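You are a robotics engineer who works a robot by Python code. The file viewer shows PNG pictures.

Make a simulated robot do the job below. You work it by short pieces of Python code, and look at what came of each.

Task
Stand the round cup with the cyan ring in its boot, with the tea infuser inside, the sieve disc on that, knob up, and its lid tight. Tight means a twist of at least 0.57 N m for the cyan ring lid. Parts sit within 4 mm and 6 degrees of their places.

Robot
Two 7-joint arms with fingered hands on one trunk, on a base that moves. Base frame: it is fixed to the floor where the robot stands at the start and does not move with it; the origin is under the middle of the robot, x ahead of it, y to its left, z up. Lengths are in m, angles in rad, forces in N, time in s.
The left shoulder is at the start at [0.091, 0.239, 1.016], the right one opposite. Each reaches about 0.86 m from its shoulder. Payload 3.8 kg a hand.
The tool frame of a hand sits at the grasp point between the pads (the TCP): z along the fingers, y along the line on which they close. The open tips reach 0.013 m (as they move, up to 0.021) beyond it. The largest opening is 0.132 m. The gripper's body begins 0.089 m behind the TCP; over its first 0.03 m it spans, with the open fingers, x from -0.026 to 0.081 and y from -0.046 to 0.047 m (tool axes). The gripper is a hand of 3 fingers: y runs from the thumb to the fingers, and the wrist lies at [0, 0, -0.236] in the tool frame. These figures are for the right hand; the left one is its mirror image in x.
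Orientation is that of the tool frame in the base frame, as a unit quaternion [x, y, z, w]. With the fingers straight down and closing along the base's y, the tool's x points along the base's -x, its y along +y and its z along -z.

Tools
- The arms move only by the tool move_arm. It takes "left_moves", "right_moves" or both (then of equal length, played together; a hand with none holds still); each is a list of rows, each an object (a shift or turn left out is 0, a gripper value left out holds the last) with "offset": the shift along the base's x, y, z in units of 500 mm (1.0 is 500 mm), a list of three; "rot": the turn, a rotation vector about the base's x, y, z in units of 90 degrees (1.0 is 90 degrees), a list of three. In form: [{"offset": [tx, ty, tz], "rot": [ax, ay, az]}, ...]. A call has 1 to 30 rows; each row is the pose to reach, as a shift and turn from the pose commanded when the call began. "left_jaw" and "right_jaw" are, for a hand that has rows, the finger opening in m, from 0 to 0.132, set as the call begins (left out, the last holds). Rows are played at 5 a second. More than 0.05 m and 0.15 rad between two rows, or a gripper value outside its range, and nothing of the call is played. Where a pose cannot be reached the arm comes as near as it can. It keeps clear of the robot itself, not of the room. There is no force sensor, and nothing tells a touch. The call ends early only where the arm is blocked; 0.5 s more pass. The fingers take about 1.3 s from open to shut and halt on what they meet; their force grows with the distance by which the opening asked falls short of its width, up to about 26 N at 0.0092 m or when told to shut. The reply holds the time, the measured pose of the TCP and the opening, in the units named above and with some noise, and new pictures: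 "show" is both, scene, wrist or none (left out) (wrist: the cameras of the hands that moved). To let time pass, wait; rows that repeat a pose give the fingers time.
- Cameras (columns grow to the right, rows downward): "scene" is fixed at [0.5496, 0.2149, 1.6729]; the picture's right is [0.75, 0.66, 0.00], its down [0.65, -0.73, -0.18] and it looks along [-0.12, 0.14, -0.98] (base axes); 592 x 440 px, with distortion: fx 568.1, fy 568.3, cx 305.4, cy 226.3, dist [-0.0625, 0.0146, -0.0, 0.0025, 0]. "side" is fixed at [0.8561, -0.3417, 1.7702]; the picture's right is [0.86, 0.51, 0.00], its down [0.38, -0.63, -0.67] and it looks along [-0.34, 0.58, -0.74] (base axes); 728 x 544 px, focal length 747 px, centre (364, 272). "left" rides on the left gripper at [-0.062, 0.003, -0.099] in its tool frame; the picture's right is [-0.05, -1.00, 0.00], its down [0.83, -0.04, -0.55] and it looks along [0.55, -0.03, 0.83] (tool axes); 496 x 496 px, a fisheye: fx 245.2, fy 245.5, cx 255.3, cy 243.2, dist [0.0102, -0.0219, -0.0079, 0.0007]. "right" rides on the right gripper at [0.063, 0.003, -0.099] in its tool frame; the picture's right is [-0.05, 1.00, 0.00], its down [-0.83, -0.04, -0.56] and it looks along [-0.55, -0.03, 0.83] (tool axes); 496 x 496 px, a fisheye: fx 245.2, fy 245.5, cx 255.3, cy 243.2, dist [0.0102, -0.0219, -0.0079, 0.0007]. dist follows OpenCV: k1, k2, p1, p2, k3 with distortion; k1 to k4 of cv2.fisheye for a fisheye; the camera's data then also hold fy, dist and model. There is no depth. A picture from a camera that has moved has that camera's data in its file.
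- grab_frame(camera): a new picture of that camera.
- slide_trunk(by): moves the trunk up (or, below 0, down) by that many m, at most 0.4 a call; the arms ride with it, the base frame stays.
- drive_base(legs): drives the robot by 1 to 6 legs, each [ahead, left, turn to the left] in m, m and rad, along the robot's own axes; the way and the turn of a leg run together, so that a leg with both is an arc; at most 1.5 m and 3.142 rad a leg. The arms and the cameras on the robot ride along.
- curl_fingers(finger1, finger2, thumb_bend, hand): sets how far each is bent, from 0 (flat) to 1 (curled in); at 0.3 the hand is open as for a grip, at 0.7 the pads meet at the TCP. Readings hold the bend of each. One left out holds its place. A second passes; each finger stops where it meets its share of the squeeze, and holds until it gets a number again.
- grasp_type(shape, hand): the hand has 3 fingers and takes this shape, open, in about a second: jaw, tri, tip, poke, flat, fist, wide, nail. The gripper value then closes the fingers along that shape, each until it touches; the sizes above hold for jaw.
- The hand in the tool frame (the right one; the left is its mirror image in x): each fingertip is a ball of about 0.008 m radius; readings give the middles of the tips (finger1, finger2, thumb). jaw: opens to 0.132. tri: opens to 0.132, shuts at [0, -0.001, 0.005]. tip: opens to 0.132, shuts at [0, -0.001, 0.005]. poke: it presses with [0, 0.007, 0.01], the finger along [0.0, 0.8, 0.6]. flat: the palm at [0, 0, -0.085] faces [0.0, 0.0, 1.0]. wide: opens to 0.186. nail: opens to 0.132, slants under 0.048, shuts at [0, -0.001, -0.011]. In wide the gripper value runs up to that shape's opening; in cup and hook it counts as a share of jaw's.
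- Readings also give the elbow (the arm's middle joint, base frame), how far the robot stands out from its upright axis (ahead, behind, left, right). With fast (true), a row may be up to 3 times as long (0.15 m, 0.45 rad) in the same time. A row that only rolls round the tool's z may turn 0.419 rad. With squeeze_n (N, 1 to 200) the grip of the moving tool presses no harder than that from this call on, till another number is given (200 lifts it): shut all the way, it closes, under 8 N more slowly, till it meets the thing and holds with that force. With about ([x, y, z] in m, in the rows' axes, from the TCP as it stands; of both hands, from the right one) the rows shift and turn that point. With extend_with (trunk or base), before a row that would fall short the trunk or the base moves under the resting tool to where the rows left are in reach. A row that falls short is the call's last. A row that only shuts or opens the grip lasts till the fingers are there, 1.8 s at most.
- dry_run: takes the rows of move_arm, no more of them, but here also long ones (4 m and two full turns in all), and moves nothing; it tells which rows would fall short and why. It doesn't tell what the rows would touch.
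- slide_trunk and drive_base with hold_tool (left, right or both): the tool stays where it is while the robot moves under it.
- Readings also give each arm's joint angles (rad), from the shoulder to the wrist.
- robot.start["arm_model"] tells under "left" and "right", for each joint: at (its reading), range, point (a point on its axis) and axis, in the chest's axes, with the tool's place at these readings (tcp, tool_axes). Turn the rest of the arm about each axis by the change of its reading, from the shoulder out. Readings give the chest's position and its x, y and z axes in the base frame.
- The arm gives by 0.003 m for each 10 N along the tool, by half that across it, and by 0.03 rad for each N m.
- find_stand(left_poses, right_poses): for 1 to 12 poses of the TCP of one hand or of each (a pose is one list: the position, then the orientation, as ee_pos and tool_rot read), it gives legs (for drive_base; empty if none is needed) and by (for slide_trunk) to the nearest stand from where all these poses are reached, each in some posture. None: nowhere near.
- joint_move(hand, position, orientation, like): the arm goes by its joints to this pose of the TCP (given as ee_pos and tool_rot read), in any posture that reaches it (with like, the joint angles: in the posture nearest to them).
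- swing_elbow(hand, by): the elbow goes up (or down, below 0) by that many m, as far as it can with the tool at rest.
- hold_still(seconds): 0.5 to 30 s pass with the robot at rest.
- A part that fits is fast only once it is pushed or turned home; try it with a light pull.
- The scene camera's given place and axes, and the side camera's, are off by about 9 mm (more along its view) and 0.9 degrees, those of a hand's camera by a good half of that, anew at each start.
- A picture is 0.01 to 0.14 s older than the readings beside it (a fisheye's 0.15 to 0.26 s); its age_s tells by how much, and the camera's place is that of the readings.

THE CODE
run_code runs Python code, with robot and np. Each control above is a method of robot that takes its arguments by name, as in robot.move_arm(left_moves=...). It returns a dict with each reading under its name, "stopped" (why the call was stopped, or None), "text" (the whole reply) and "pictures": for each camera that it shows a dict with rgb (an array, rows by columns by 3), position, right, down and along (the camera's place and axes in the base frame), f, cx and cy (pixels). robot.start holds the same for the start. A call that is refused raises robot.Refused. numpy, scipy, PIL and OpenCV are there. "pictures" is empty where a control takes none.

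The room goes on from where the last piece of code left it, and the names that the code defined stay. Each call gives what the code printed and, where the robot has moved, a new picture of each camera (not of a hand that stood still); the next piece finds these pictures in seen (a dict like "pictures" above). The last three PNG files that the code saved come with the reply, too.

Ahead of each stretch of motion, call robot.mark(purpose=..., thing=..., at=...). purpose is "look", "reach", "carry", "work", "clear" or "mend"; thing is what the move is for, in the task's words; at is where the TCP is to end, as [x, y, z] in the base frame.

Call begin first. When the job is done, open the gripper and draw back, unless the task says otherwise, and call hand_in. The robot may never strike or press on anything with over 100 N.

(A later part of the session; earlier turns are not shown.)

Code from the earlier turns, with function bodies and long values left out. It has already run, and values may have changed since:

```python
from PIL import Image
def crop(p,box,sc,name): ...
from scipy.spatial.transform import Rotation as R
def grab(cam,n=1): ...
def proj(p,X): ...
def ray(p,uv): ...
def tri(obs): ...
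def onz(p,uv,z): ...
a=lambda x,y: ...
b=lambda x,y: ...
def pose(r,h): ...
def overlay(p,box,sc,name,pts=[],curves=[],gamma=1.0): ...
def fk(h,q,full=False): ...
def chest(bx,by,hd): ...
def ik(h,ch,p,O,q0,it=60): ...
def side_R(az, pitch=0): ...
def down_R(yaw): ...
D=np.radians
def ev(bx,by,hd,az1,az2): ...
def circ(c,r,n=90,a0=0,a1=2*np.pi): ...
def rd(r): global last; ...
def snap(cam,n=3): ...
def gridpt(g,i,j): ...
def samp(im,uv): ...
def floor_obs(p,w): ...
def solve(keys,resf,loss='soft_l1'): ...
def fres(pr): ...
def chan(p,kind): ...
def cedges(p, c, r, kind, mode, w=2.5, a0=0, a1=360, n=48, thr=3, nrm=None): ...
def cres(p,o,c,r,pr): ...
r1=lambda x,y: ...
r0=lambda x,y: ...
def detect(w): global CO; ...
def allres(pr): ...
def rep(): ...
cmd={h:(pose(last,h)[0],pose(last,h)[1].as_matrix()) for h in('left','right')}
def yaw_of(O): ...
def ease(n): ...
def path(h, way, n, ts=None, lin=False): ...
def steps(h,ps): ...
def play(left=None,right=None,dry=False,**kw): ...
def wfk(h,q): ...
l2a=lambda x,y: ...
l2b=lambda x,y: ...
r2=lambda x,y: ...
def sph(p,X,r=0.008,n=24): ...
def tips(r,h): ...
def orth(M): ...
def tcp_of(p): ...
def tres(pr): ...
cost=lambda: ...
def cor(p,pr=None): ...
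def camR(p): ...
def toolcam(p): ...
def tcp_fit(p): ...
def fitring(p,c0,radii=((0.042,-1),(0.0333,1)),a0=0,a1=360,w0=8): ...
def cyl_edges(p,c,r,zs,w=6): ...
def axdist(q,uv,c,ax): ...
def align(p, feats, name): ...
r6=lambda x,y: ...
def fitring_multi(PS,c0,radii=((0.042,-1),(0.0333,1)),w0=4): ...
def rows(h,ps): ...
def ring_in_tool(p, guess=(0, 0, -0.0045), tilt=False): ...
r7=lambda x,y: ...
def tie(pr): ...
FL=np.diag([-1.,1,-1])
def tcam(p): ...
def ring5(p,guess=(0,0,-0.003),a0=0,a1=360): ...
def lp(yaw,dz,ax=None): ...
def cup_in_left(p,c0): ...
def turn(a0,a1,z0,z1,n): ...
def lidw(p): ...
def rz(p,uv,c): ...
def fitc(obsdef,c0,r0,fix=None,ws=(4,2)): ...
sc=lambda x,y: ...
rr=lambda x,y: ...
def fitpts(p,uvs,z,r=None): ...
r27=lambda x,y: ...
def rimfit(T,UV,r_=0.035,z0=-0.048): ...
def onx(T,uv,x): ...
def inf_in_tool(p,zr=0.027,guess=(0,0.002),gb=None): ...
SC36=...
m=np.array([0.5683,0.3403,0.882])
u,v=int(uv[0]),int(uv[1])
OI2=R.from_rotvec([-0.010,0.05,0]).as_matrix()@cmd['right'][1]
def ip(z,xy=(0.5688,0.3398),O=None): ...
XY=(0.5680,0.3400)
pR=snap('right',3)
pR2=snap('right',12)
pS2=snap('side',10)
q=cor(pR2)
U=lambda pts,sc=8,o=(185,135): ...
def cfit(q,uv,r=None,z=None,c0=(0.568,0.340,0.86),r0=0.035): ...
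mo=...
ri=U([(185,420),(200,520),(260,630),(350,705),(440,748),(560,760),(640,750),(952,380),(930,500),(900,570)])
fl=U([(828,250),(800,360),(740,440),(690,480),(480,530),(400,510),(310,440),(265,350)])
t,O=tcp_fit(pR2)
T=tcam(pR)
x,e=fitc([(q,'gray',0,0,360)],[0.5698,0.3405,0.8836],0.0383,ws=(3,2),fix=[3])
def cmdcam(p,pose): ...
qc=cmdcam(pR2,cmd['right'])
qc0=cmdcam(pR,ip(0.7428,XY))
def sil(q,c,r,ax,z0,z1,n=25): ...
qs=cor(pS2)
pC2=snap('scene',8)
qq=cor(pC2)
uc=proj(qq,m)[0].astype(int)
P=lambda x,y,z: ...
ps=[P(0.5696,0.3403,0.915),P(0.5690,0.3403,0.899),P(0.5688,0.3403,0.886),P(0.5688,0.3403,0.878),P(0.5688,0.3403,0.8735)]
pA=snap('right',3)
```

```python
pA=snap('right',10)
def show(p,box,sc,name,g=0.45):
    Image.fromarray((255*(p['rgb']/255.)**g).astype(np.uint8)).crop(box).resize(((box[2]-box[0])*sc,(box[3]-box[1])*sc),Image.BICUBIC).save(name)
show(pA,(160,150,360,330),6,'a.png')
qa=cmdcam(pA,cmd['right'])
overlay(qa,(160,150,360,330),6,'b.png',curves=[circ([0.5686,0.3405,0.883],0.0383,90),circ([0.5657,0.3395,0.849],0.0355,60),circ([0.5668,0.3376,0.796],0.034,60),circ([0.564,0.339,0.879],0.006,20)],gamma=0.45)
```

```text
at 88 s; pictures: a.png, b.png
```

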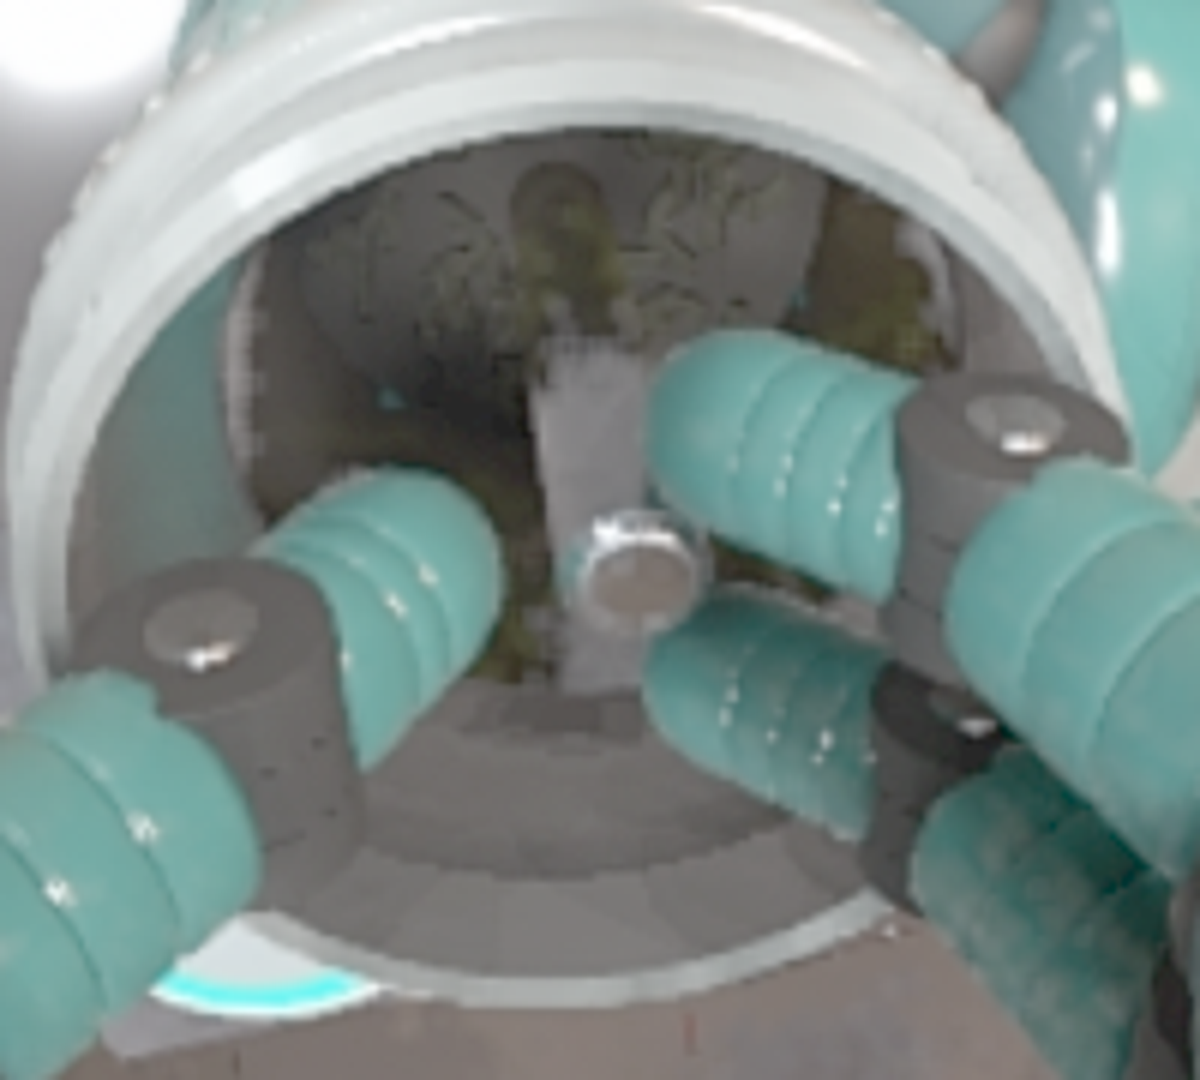

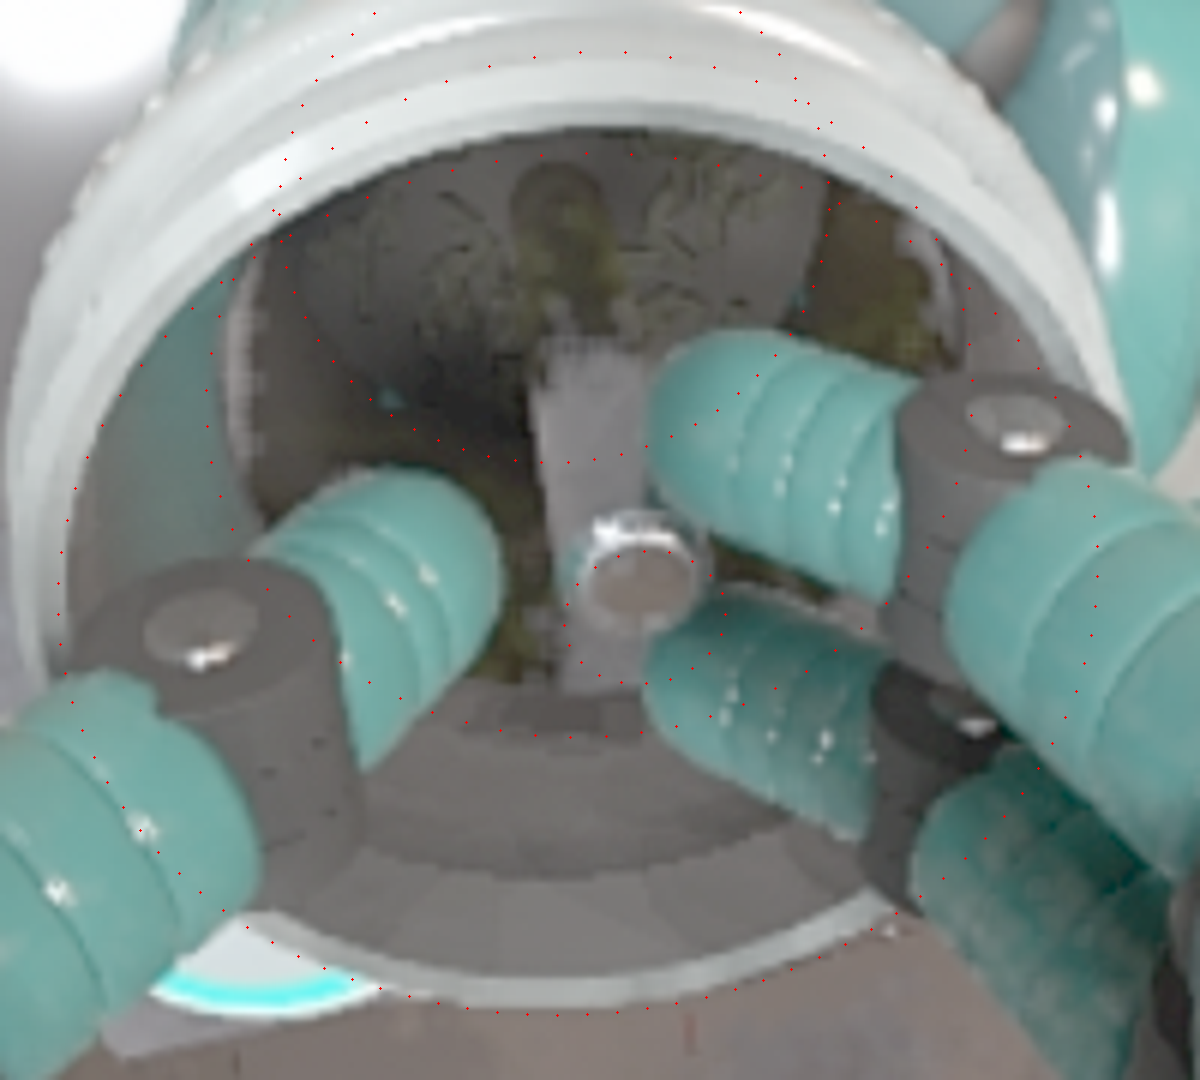

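```python
U2=lambda pts:U(pts,6,(160,150))
moA=U2([(600,128),(450,152),(330,200),(240,262),(130,392),(80,490),(66,600),(275,910),(400,957),(550,978),(700,960),(860,892),(1040,370),(960,272),(830,178),(720,138)])
cA=cfit(qa,moA,r=0.0383,c0=m);print(cA)
c2=cfit(qc,mo,r=0.0383,c0=m);print(c2)
for dz in(-0.003,-0.006,-0.009,-0.012):
    a=onz(qa,U2([(640,572)]),cA[0][2]+dz)[0]-cA[0];b=onz(qc,U([(612,558)]),c2[0][2]+dz)[0]-c2[0]
    s_=onz(qs,U([(455,445)],12,(u-40,v-35)),0.882+dz)[0]-[0.5675,0.341,0.882]
    print(dz,a.round(4),b.round(4),s_.round(4))
riA=U2([(262,240),(228,330),(225,420),(250,510),(500,692),(600,695),(950,300),(930,230)])
for dz in(-0.032,-0.036,-0.04):
    print(dz,cfit(qa,riA,z=cA[0][2]+dz)[0]-cA[0],cfit(qa,riA,z=cA[0][2]+dz)[1],cfit(qc,ri,z=c2[0][2]+dz)[0]-c2[0],cfit(qc,ri,z=c2[0][2]+dz)[1])
for dz in(-0.08,-0.09,-0.1):
    print(dz,(onz(qa,U2([(557,208)]),cA[0][2]+dz)[0]-cA[0]).round(4),(onz(qc,U([(535,268)]),c2[0][2]+dz)[0]-c2[0]).round(4))
```

```text
(array([0.5685, 0.3405, 0.8788]), 0.0383, array([ 0.3, -0.1, -0.3, -0.6, -0.7,  0.1,  0.6,  0.6, -0. , -0.1, -0.2,
       -0.4,  0.2, -0.1,  0.3,  0.5]))
(array([0.5686, 0.3405, 0.8831]), 0.0383, array([-0.2,  0. , -0.2, -0.7,  0.3,  0.7,  0.5, -0.6, -0.5,  0.5,  0.1,
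        0.2, -0. , -0.1]))
-0.003 [-0.0045 -0.0036 -0.003 ] [-0.0045 -0.0022 -0.003 ] [-0.0034 -0.0024 -0.003 ]
-0.006 [-0.0047 -0.0016 -0.006 ] [-0.0047 -0.0008 -0.006 ] [-0.0043 -0.0002 -0.006 ]
-0.009 [-0.005   0.0004 -0.009 ] [-0.0049  0.0005 -0.009 ] [-0.0053  0.0021 -0.009 ]
-0.012 [-0.0052  0.0024 -0.012 ] [-0.005   0.0019 -0.012 ] [-0.0063  0.0044 -0.012 ]
-0.032 [-0.0031 -0.0031 -0.032 ] 0.0342 [-0.0028 -0.0027 -0.032 ] 0.0351
-0.036 [-0.0033 -0.001  -0.036 ] 0.0353 [-0.0029 -0.0012 -0.036 ] 0.0359
-0.04 [-0.0035  0.001  -0.04  ] 0.0364 [-0.0031  0.0002 -0.04  ] 0.0368
-0.08 [-0.0018 -0.0055 -0.08  ] [-0.0018 -0.0044 -0.08  ]
-0.09 [-0.0021 -0.002  -0.09  ] [-0.002  -0.0016 -0.09  ]
-0.1 [-0.0024  0.0015 -0.1   ] [-0.0023  0.0011 -0.1   ]
at 88 s; pictures: none, as the robot has not moved
```

```python
r=play(right=[P(0.5692,0.3403,0.8715),P(0.5696,0.3403,0.8695),P(0.5696,0.3403,0.8693)],right_jaw=0.005)
r=play(right=[P(0.5696,0.3403,0.8693)],right_jaw=0.0008,squeeze_n=5)
print(r['right_fingertips'])
r=play(right=[P(0.5704,0.3403,0.8715),P(0.5715,0.3403,0.8725),P(0.5715,0.3403,0.8725)])
print(r['right_fingertips'])
pB=snap('right',8)
show(pB,(160,150,360,330),6,'a.png')
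```

```text
t 88.4 stopped None
  left [0.6069 0.334  0.8096] [ 0.047  0.651 -0.053  0.756] gap 0.0596 q [ 0.84  0.42 -0.74  1.93 -2.5   0.12 -1.73]
  right [0.5706 0.3405 0.8711] [ 0.707 -0.707 -0.014  0.021] gap 0.0067 q [ 2.25  1.14 -1.43  1.99  1.88 -1.48 -0.86]
   err left [ 0.1 -0.1  0. ] [ 0.0032  0.0079 -0.0021]
   err right [1.  0.2 1.8] [ 0.0001 -0.0005  0.    ]
t 88.7 stopped None
  left [0.6068 0.3341 0.8097] [ 0.046  0.649 -0.053  0.757] gap 0.0597 q [ 0.84  0.42 -0.74  1.93 -2.5   0.12 -1.73]
  right [0.5707 0.3407 0.8712] [ 0.707 -0.707 -0.014  0.021] gap 0.0067 q [ 2.25  1.14 -1.43  1.99  1.88 -1.48 -0.86]
   err left [-0.  -0.   0.1] [ 0.0014  0.0037 -0.0009]
   err right [1.1 0.4 1.9] [ 0.0001 -0.0005  0.    ]
[[0.0116, 0.009, 0.0038], [-0.0129, 0.0103, 0.0047], [0.0003, -0.0089, 0.0031]]
t 89.4 stopped None
  left [0.6067 0.3341 0.8098] [ 0.045  0.65  -0.052  0.757] gap 0.0597 q [ 0.84  0.42 -0.74  1.93 -2.5   0.12 -1.73]
  right [0.5717 0.34   0.8698] [ 0.707 -0.707 -0.014  0.021] gap 0.0067 q [ 2.25  1.15 -1.43  1.99  1.88 -1.48 -0.87]
   err left [-0.1 -0.   0.2] [0.0013 0.0052 0.002 ]
   err right [ 0.2 -0.3 -2.7] [ 0.0001 -0.0005  0.    ]
[[0.0114, 0.0098, 0.0042], [-0.0129, 0.0103, 0.0047], [0.0003, -0.0089, 0.0031]]
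at 89 s; pictures: scene, right, side, a.png
```

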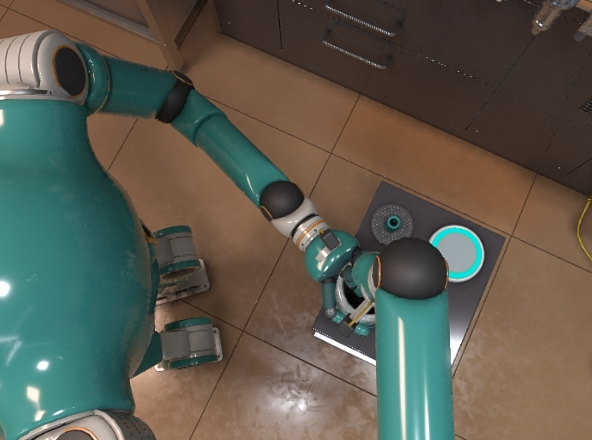

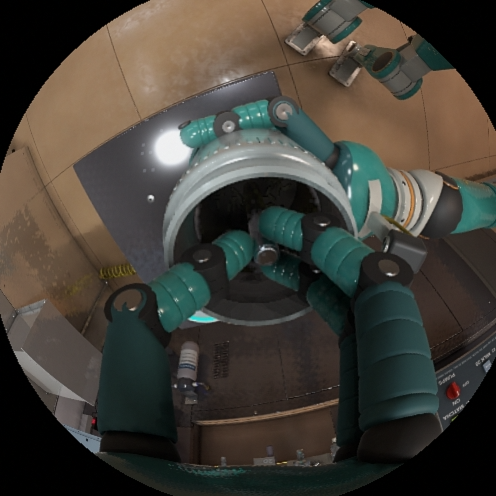

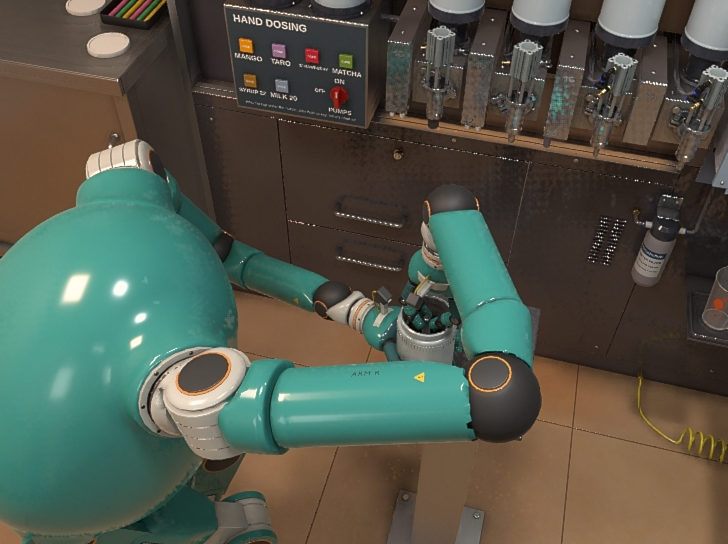

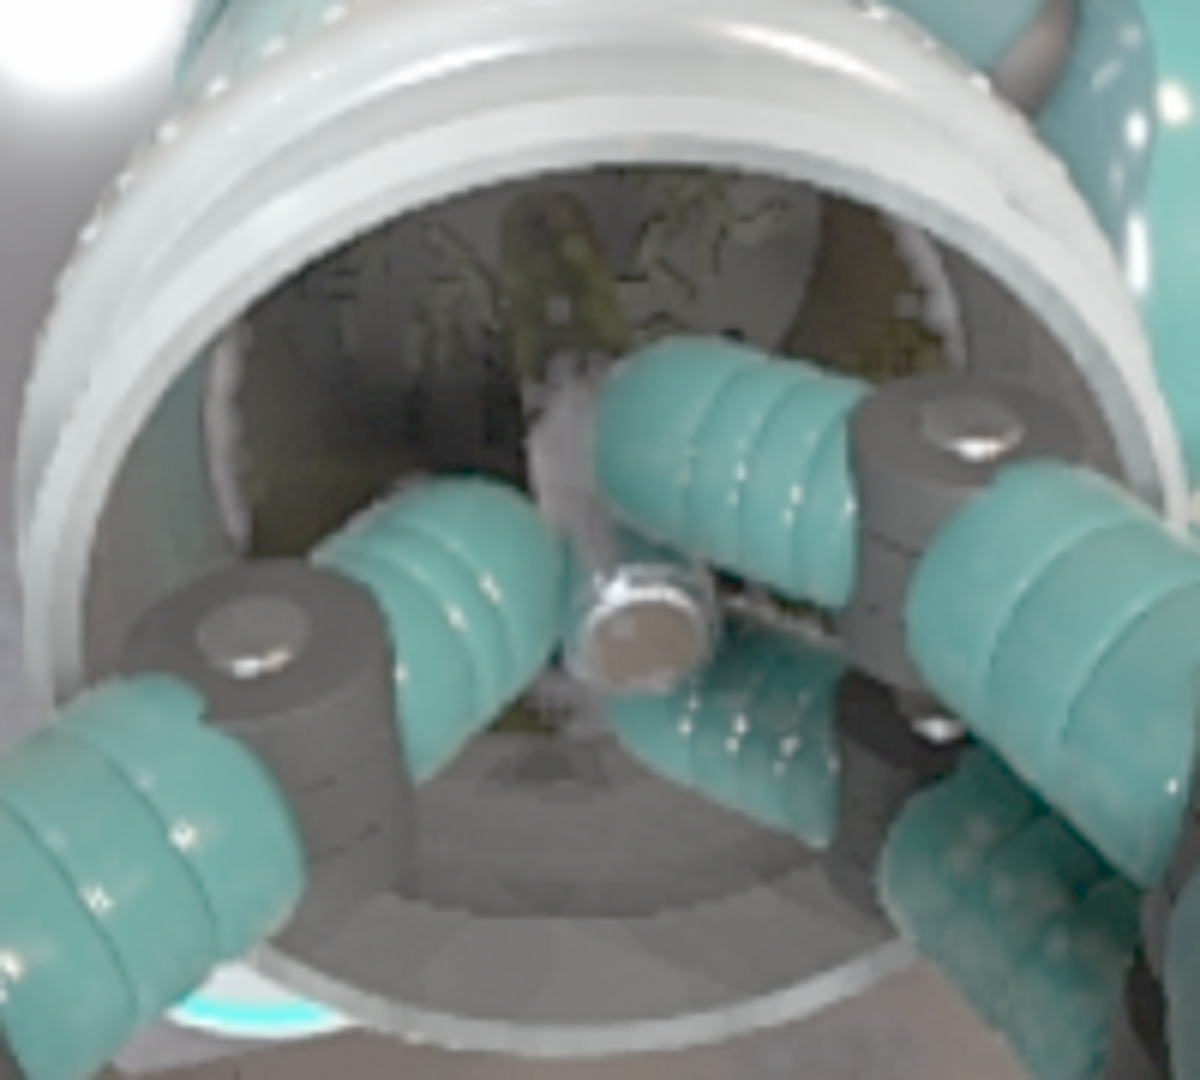

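```python
qb=cmdcam(pB,cmd['right'])
moB=U2([(650,163),(500,183),(380,225),(255,305),(150,420),(95,540),(80,650),(260,948),(400,1000),(570,1025),(740,1000),(890,935),(1120,480),(1070,370),(970,270),(850,198),(750,170)])
cB=cfit(qb,moB,r=0.0383,c0=m);print(cB)
print('top',(onz(qb,U2([(642,630)]),cB[0][2]-0.008)[0]-cB[0]).round(4))
riB=U2([(222,335),(203,410),(212,490),(235,552),(500,738),(580,740),(965,340),(945,265)])
for dz in(-0.034,-0.036,-0.038):
    k=cfit(qb,riB,z=cB[0][2]+dz);print(dz,k[0]-cB[0],k[1],k[2])
for dz in(-0.09,-0.095):
    print(dz,(onz(qb,U2([(547,238)]),cB[0][2]+dz)[0]-cB[0]).round(4))
```

```text
(array([0.5693, 0.341 , 0.883 ]), 0.0383, array([ 0.1, -0.3, -0.5, -0.7, -0.6, -0.2,  0.3,  1.5,  0.1, -0.1, -0.7,
       -0.9,  0.4,  0.4,  0.1,  0.4,  0.4]))
top [-0.0026  0.0011 -0.008 ]
-0.034 [-0.0007 -0.0013 -0.034 ] 0.0353 [-0.6  0.2  0.2  0.3  0.2 -0.4 -0.1  0.2]
-0.036 [-0.0008 -0.0002 -0.036 ] 0.0359 [-0.6  0.2  0.2  0.3  0.2 -0.4 -0.1  0.2]
-0.038 [-0.0008  0.0009 -0.038 ] 0.0365 [-0.6  0.2  0.2  0.3  0.2 -0.4 -0.1  0.2]
-0.09 [ 0.0014 -0.0004 -0.09  ]
-0.095 [ 0.0013  0.0014 -0.095 ]
at 89 s; pictures: none, as the robot has not moved
```

```python
r=play(right=[P(0.5717,0.3402,0.8705),P(0.5718,0.3402,0.869),P(0.5718,0.3402,0.869)])
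robot.mark(purpose='clear',thing='tea infuser',at=[0.571,0.3403,0.925])
ps=[P(0.5716,0.3402,0.869),P(0.5712,0.3402,0.870),P(0.5710,0.3402,0.874),P(0.571,0.3402,0.882),P(0.571,0.3402,0.895),P(0.571,0.3403,0.911),P(0.571,0.3403,0.922),P(0.571,0.3403,0.925)]
r=play(right=ps,right_jaw=0.010)
pD=snap('right',10);pS3=snap('side',8)
show(pD,(185,135,325,275),8,'a.png')
show(pS3,(u-40,v-35,u+40,v+45),12,'b.png',0.5)
```

```text
t 90.5 stopped None
  left [0.6069 0.334  0.8095] [ 0.047  0.651 -0.053  0.756] gap 0.0597 q [ 0.84  0.42 -0.74  1.93 -2.5   0.12 -1.73]
  right [0.5728 0.3398 0.8713] [-0.707  0.707  0.013 -0.022] gap 0.0063 q [ 2.24  1.15 -1.43  1.99  1.87 -1.48 -0.86]
   err left [ 0.1 -0.1 -0.1] [ 0.0032  0.0079 -0.0021]
   err right [ 1.  -0.4  2.3] [-0.0027 -0.0005  0.0001]
t 92.6 stopped None
  left [0.6068 0.3341 0.8097] [ 0.045  0.649 -0.051  0.758] gap 0.0597 q [ 0.84  0.42 -0.74  1.93 -2.5   0.12 -1.73]
  right [0.5708 0.3413 0.9245] [-0.706  0.707  0.014 -0.023] gap 0.0103 q [ 2.32  1.15 -1.36  1.93  1.97 -1.59 -0.88]
   err left [-0.  -0.   0.1] [0.0024 0.0023 0.0035]
   err right [-0.2  1.  -0.5] [-0.0028  0.0024 -0.0014]
at 93 s; pictures: scene, right, side, a.png, b.png
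```

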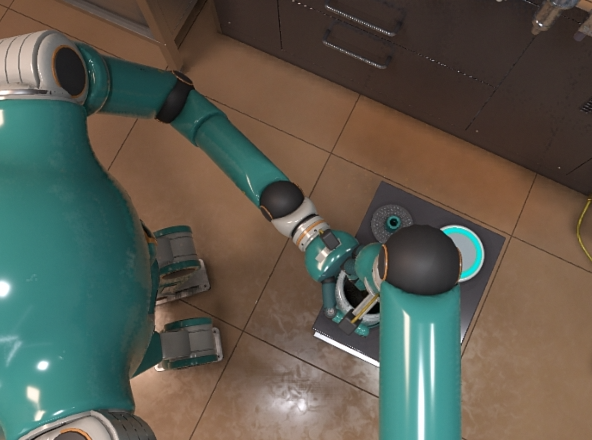

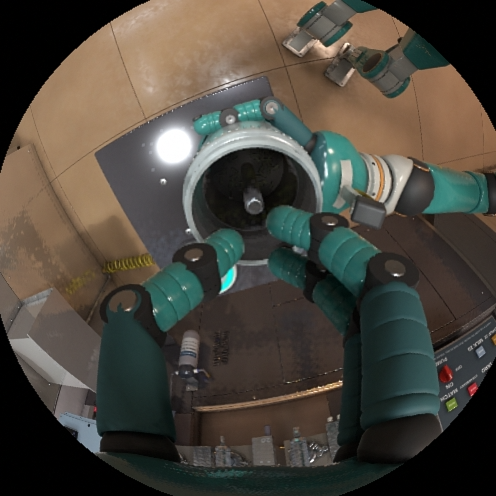

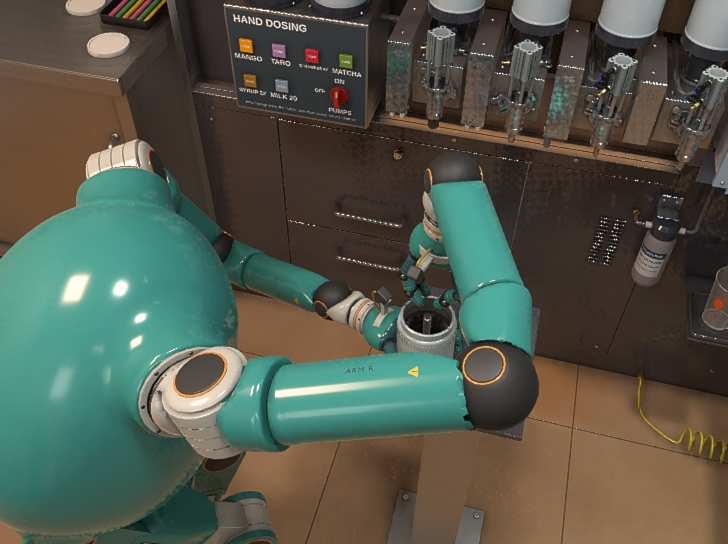

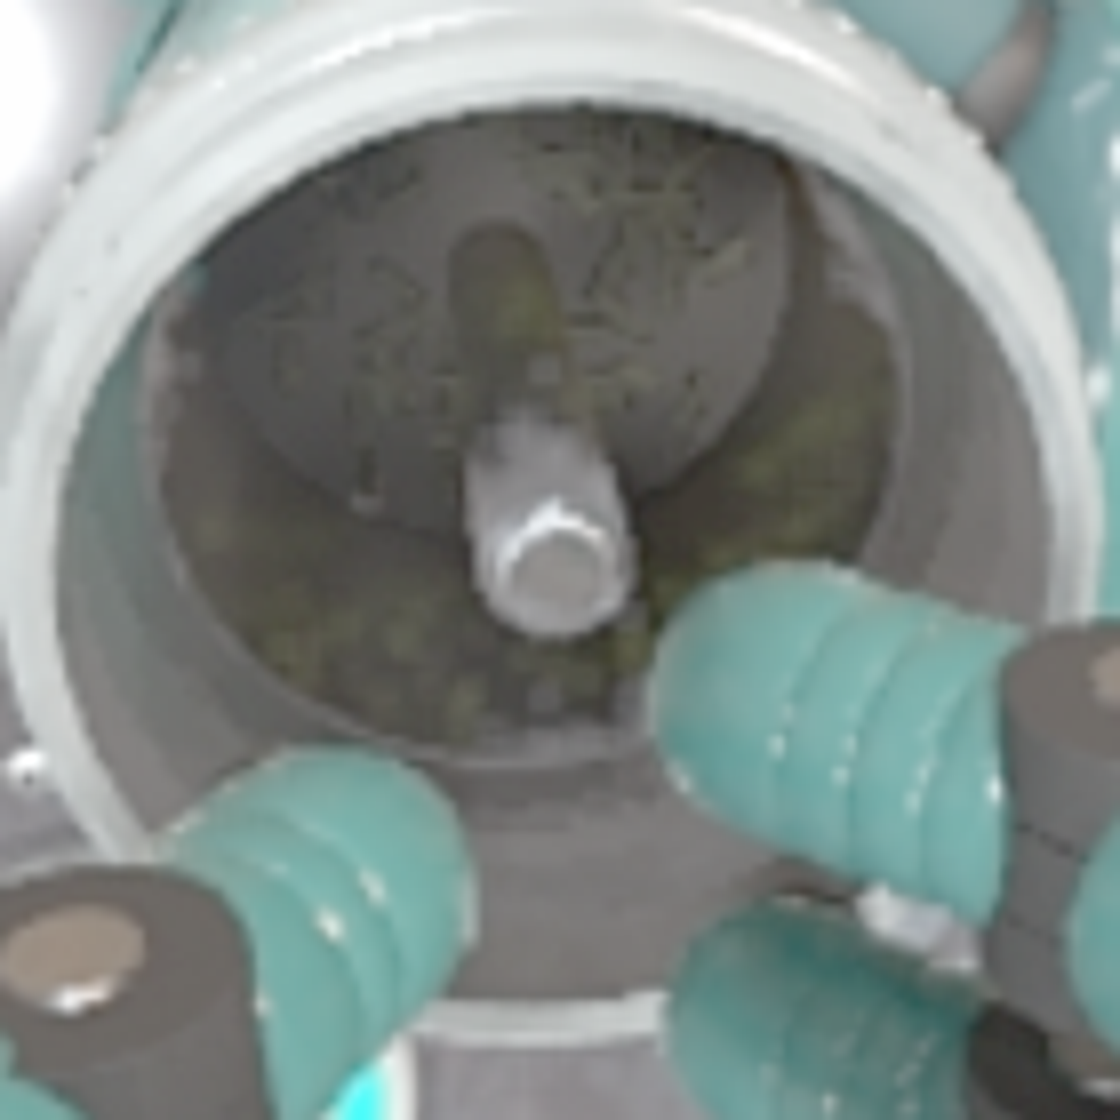

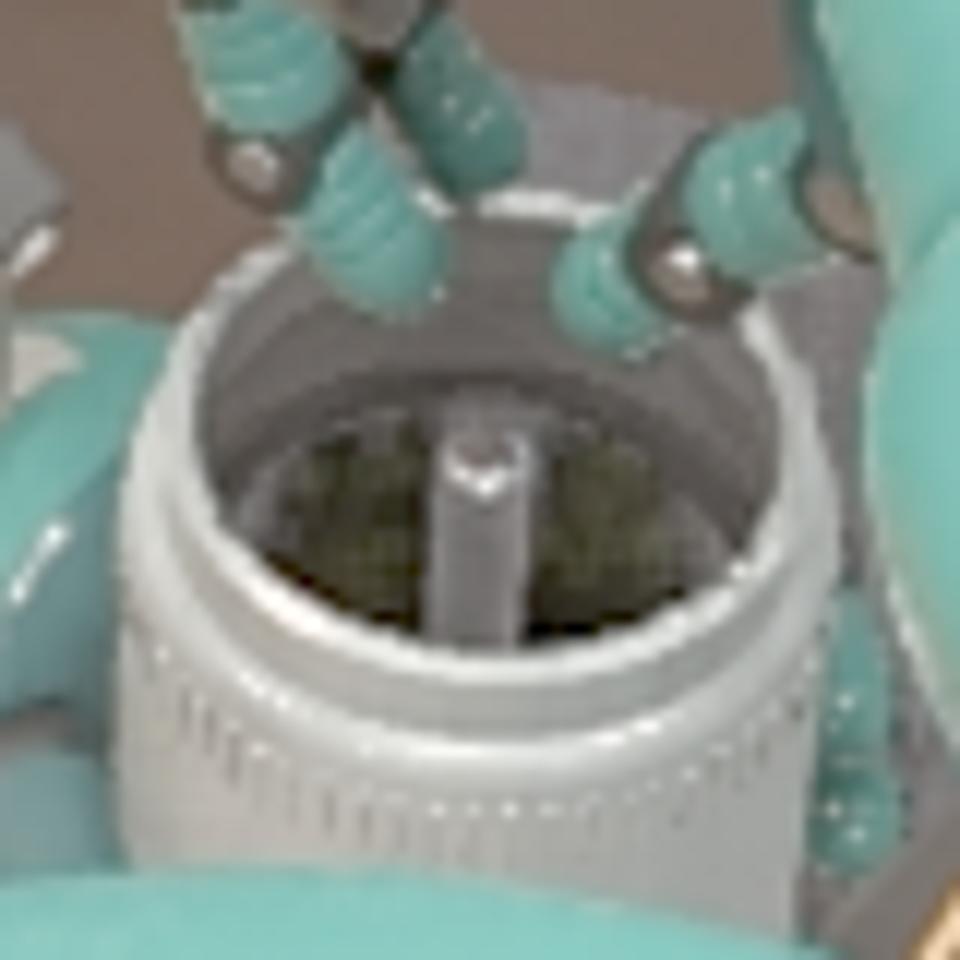

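```python
from scipy.spatial import cKDTree
def caps(a,b,r,n=8):
    return [np.r_[np.array(a)+(np.array(b)-np.array(a))*s,r] for s in np.linspace(0,1,n)]
def hand_model(f,th,mirror=False,second=True):
    # f, th: (k1,k2,tip) as (y,z)
    S=[]
    for x in(-0.012,0.012):
        P_=[(x,0.028,-0.09)]+[(x,*p) for p in f]
        for a,b,r_ in zip(P_,P_[1:],(0.012,0.011,0.009)):S+=caps(a,b,r_)
    P_=[(0,-0.028,-0.09)]+[(0,*p) for p in th]
    for a,b,r_ in zip(P_,P_[1:],(0.012,0.011,0.009)):S+=caps(a,b,r_)
    S+=caps((0,-0.018,-0.115),(0,0.018,-0.115),0.031)+caps((0,0,-0.13),(0,0,-0.30),0.036,12)
    S+=caps((0.03,0,-0.135),(0.07,0,-0.112),0.012)+[np.array([0.069,0.003,-0.108,0.020])]
    if second:S+=caps((-0.03,0,-0.13),(-0.07,0,-0.108),0.017)
    S=np.array(S)
    if mirror:S[:,0]*=-1
    return S
def place(S,pose): return np.c_[pose[0]+S[:,:3]@pose[1].T,S[:,3]]
LM=place(hand_model([(0.062,-0.055),(0.055,-0.018),(0.033,0.004)],[(-0.064,-0.055),(-0.058,-0.018),(-0.0425,0.003)],True,False),cmd['left'])
CUP=np.array(caps((0.571,0.3405,0.76),(0.5686,0.3405,0.845),0.048)+[np.r_[p,0.004] for p in circ([0.5686,0.3405,0.878],0.04,24)])
def clear(A,B):
    d=np.linalg.norm(A[:,None,:3]-B[None,:,:3],axis=2)-A[:,None,3]-B[None,:,3];i,j=np.unravel_index(d.argmin(),d.shape);return round(d.min(),3),A[i,:3].round(3)
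RM=hand_model([(0.052,-0.047),(0.040,-0.014),(0.027,0.005)],[(-0.052,-0.047),(-0.040,-0.014),(-0.028,0.004)])
for yw in range(20,200,10):
    o=[]
    for z in(0.756,0.78,0.81):
        A=place(RM,(np.array([0.5307,0.4648,z]),down_R(D(yw))));o.append((clear(A,LM)[0],clear(A,CUP)[0]))
    print(yw,o)
q=cor(SC36);uc=proj(q,m)[0].astype(int)
q=cor(pC2)
overlay(q,(290,170,500,370),5,'a.png',pts=[np.array([0.5307,0.4648,0.757])],curves=[circ(s[:3],s[3],12) for s in LM[::2]],gamma=0.8)
```

```text
20 [(np.float64(-0.004), np.float64(0.019)), (np.float64(-0.002), np.float64(0.018)), (np.float64(0.008), np.float64(0.019))]
30 [(np.float64(-0.005), np.float64(0.021)), (np.float64(-0.002), np.float64(0.02)), (np.float64(0.007), np.float64(0.021))]
40 [(np.float64(0.0), np.float64(0.025)), (np.float64(0.002), np.float64(0.025)), (np.float64(0.01), np.float64(0.025))]
50 [(np.float64(0.007), np.float64(0.031)), (np.float64(0.009), np.float64(0.031)), (np.float64(0.014), np.float64(0.032))]
60 [(np.float64(0.013), np.float64(0.034)), (np.float64(0.017), np.float64(0.037)), (np.float64(0.02), np.float64(0.039))]
70 [(np.float64(0.009), np.float64(0.022)), (np.float64(0.016), np.float64(0.025)), (np.float64(0.027), np.float64(0.039))]
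80 [(np.float64(0.011), np.float64(0.012)), (np.float64(0.017), np.float64(0.015)), (np.float64(0.034), np.float64(0.031))]
90 [(np.float64(0.016), np.float64(0.003)), (np.float64(0.022), np.float64(0.007)), (np.float64(0.04), np.float64(0.026))]
100 [(np.float64(0.021), np.float64(-0.002)), (np.float64(0.03), np.float64(0.001)), (np.float64(0.042), np.float64(0.022))]
110 [(np.float64(0.02), np.float64(-0.004)), (np.float64(0.03), np.float64(-0.001)), (np.float64(0.037), np.float64(0.021))]
120 [(np.float64(0.019), np.float64(-0.002)), (np.float64(0.024), np.float64(0.002)), (np.float64(0.032), np.float64(0.023))]
130 [(np.float64(0.013), np.float64(0.004)), (np.float64(0.019), np.float64(0.007)), (np.float64(0.029), np.float64(0.026))]
140 [(np.float64(0.009), np.float64(0.013)), (np.float64(0.017), np.float64(0.016)), (np.float64(0.025), np.float64(0.032))]
150 [(np.float64(0.008), np.float64(0.024)), (np.float64(0.014), np.float64(0.027)), (np.float64(0.019), np.float64(0.032))]
160 [(np.float64(0.005), np.float64(0.025)), (np.float64(0.008), np.float64(0.024)), (np.float64(0.014), np.float64(0.025))]
170 [(np.float64(-0.0), np.float64(0.02)), (np.float64(0.002), np.float64(0.02)), (np.float64(0.01), np.float64(0.02))]
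180 [(np.float64(-0.004), np.float64(0.017)), (np.float64(-0.002), np.float64(0.017)), (np.float64(0.007), np.float64(0.018))]
190 [(np.float64(-0.006), np.float64(0.018)), (np.float64(-0.004), np.float64(0.017)), (np.float64(0.006), np.float64(0.018))]
at 93 s; pictures: a.png
```

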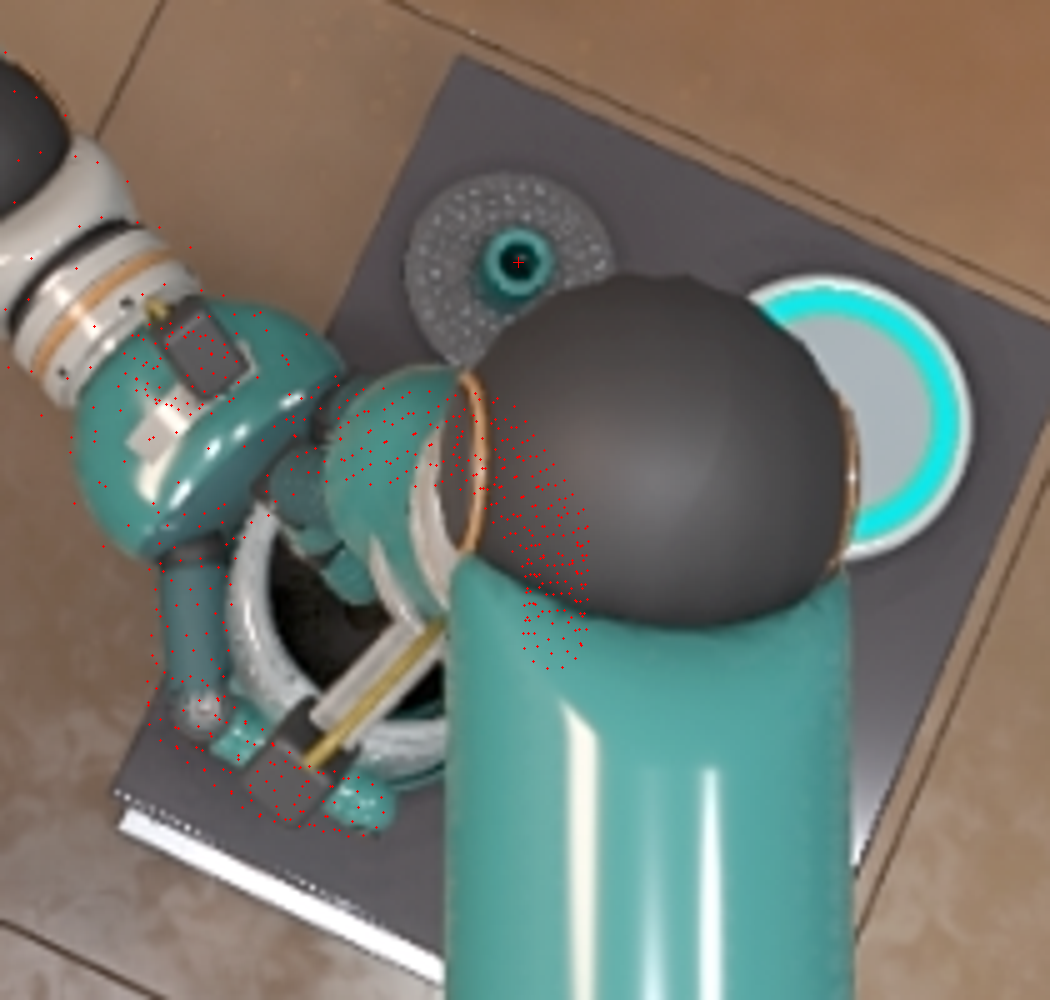

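```python
OD=down_R(D(62))
KN=np.array([0.5307,0.4648])
way=[(np.array([0.556,0.395,0.922]),down_R(D(78))),(np.array([0.537,0.452,0.875]),down_R(D(65))),(np.r_[KN,0.795],OD)]
ps=path('right',way,9)
print(steps('right',ps))
for p_ in ps:
    A=place(RM,p_);print(p_[0].round(3),clear(A,LM)[0],clear(A,CUP)[0])
r=play(right=ps+[(np.r_[KN,0.775],OD),(np.r_[KN,0.756],OD)],dry=True)
```

```text
(np.float64(0.043), 0.114)
[0.569 0.348 0.925] 0.05 0.023
[0.565 0.362 0.924] 0.046 0.024
[0.559 0.384 0.923] 0.045 0.028
[0.55  0.415 0.914] 0.052 0.03
[0.539 0.446 0.886] 0.056 0.04
[0.534 0.458 0.855] 0.036 0.043
[0.532 0.463 0.827] 0.027 0.043
[0.531 0.465 0.806] 0.021 0.041
[0.531 0.465 0.795] 0.019 0.039
every row is in reach
right fingertips at the last pose, as now bent (base frame): [[0.514, 0.46, 0.751], [0.526, 0.481, 0.751], [0.544, 0.458, 0.752]]
at 93 s; pictures: scene, side
```

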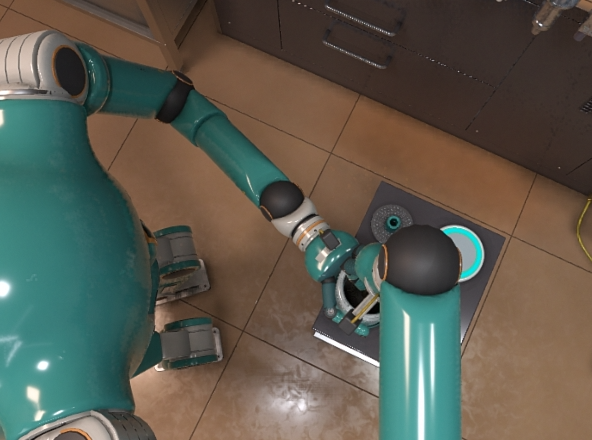

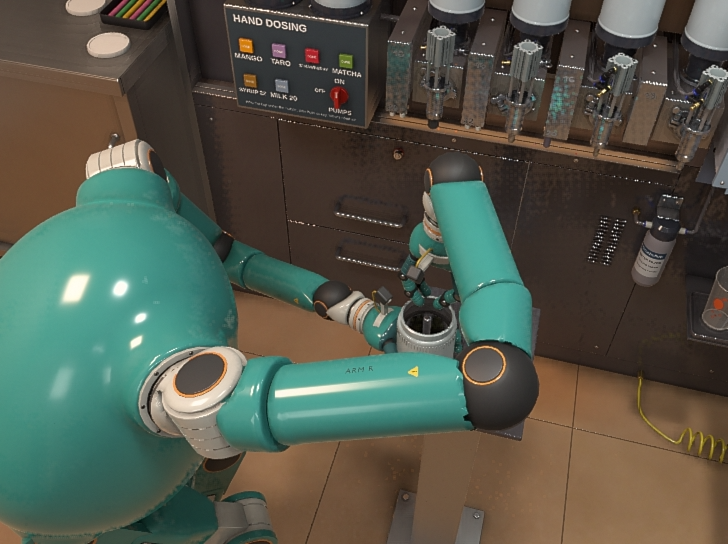

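```python
KT=np.r_[KN,0]-OD@np.array([0,0.0015,0])
way=[(np.array([0.556,0.395,0.922]),down_R(D(78))),(np.array([0.538,0.451,0.875]),down_R(D(65))),(KT+[0,0,0.788],OD)]
ps=path('right',way,9);print(steps('right',ps))
robot.mark(purpose='reach',thing='sieve disc',at=[float(KT[0]),float(KT[1]),0.756])
r=play(right=ps,right_jaw=0.036)
pE=snap('right',8);pS4=snap('side',6);pC4=snap('scene',6)
qe=cmdcam(pE,cmd['right'])
overlay(qe,(160,120,360,320),5,'a.png',curves=[circ([*KN,0.757],0.0115,30),circ([*KN,0.757],0.0065,20),circ([*KN,0.737],0.0353,60)],gamma=0.7)
uu=proj(cor(pS4),np.r_[KN,0.80])[0].astype(int)
crop(pS4,(uu[0]-70,uu[1]-70,uu[0]+70,uu[1]+70),6,'b.png')
```

```text
(np.float64(0.043), 0.118)
t 94.9 stopped None
  left [0.6069 0.3341 0.8097] [ 0.046  0.649 -0.052  0.757] gap 0.0596 q [ 0.84  0.42 -0.75  1.92 -2.5   0.11 -1.73]
  right [0.5339 0.4638 0.7865] [-0.517  0.856  0.001  0.001] gap 0.0359 q [ 2.2   0.71 -1.58  1.53  1.75 -1.36 -0.43]
   err left [ 0.1 -0.   0.1] [0.0027 0.0036 0.0006]
   err right [ 1.9 -0.3 -1.5] [ 0.0027 -0.0007  0.0046]
at 95 s; pictures: scene, right, side, a.png, b.png
```

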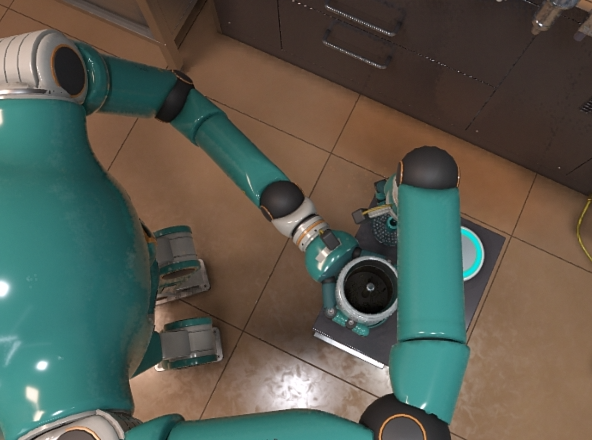

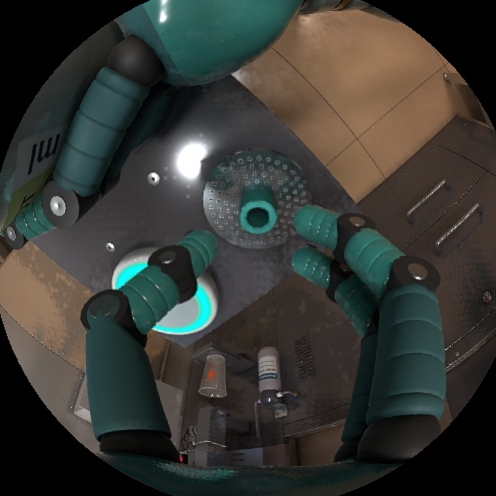

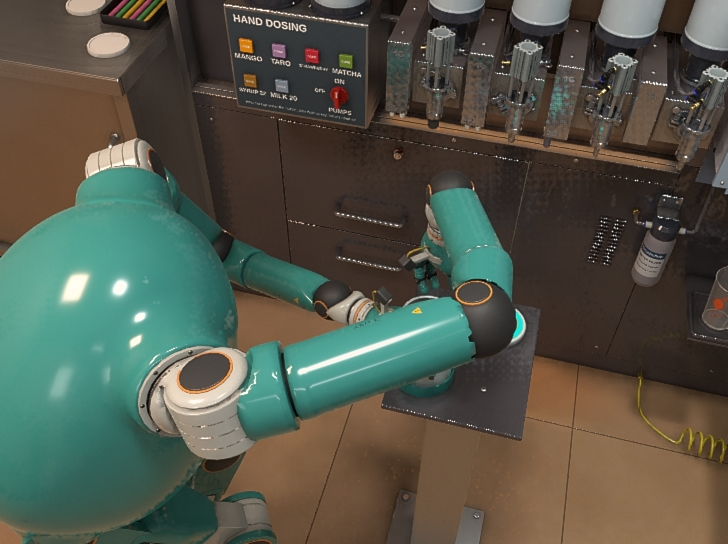

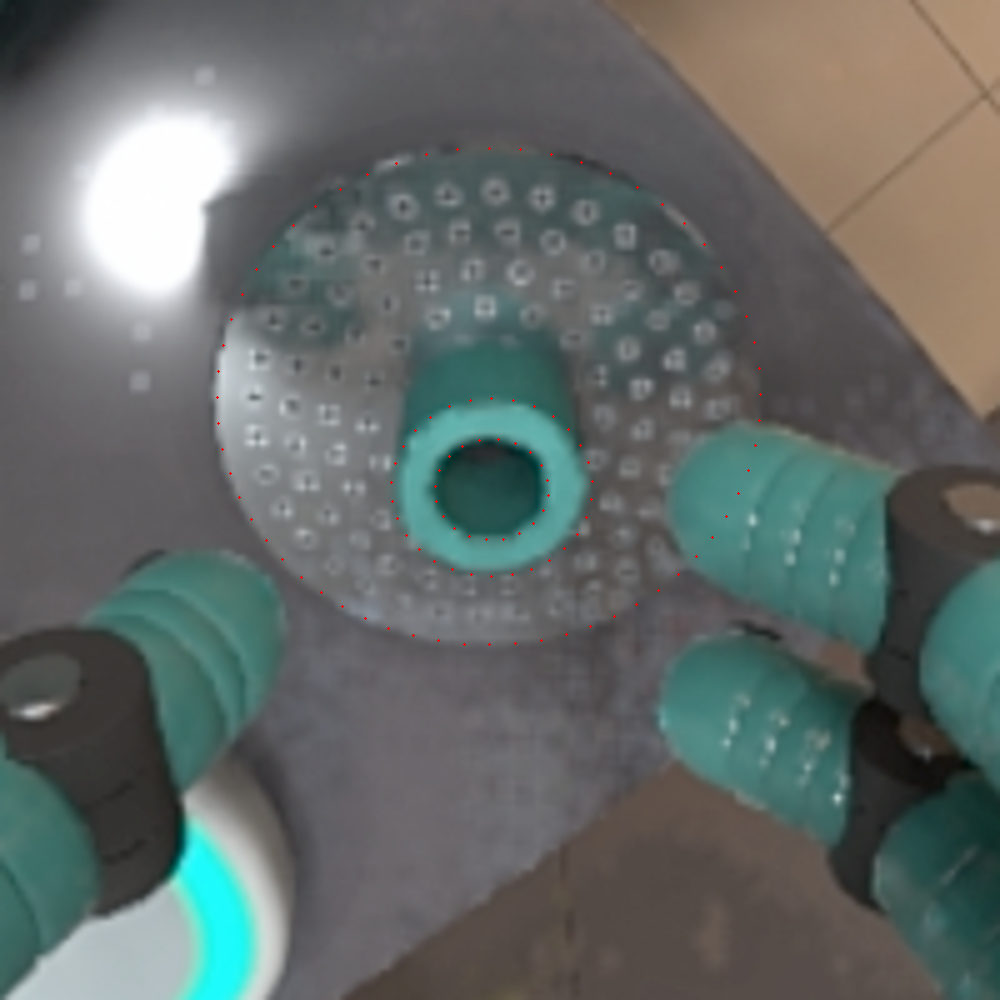

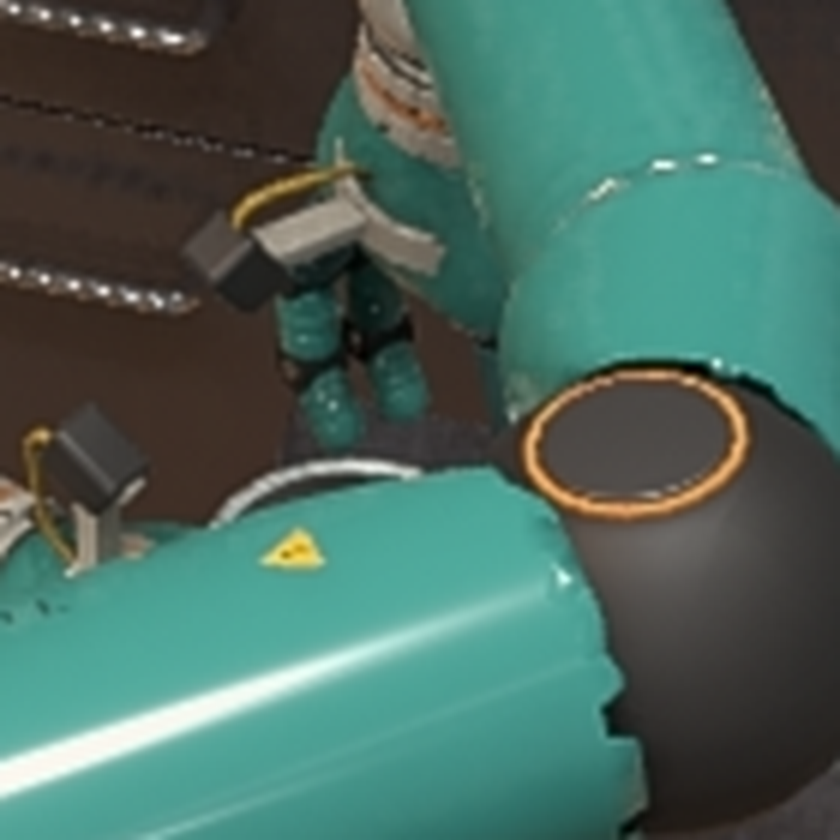

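```python
ps=[(KT+[0,0,z],OD) for z in(0.780,0.769,0.760,0.7555)]
r=play(right=ps)
pF=snap('right',3)
r=play(right=[cmd['right']],right_jaw=0.0,squeeze_n=8)
print(r['right_fingertips'])
pG=snap('right',4)
crop(pF,(160,150,360,330),5,'a.png');crop(pG,(160,150,360,330),5,'b.png')
uc=proj(cor(pC4),m)[0].astype(int)
show(pC4,(uc[0]-45,uc[1]-45,uc[0]+45,uc[1]+45),10,'c.png',0.55)
```

```text
t 96.0 stopped None
  left [0.6069 0.3342 0.8097] [ 0.046  0.649 -0.052  0.757] gap 0.0596 q [ 0.84  0.42 -0.75  1.92 -2.5   0.11 -1.73]
  right [0.5325 0.4635 0.7545] [-0.517  0.856  0.001  0.001] gap 0.0359 q [ 2.15  0.69 -1.6   1.53  1.7  -1.32 -0.42]
   err left [0.1 0.1 0.1] [0.0027 0.0036 0.0006]
   err right [ 0.5 -0.6 -1. ] [ 0.0027 -0.0007  0.0046]
t 97.5 stopped None
  left [0.6069 0.3341 0.8097] [ 0.046  0.649 -0.053  0.757] gap 0.0596 q [ 0.84  0.42 -0.75  1.92 -2.5   0.11 -1.73]
  right [0.5325 0.4636 0.7545] [-0.517  0.856  0.001  0.001] gap 0.0119 q [ 2.15  0.69 -1.6   1.53  1.7  -1.32 -0.42]
   err left [ 0.1 -0.   0.1] [ 0.0014  0.0037 -0.0009]
   err right [ 0.5 -0.5 -1. ] [ 0.0027 -0.0007  0.0046]
[[0.0119, 0.0137, 0.0052], [-0.0121, 0.0161, 0.0065], [0.0002, -0.0141, 0.0046]]
at 98 s; pictures: scene, right, side, a.png, b.png, c.png
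```

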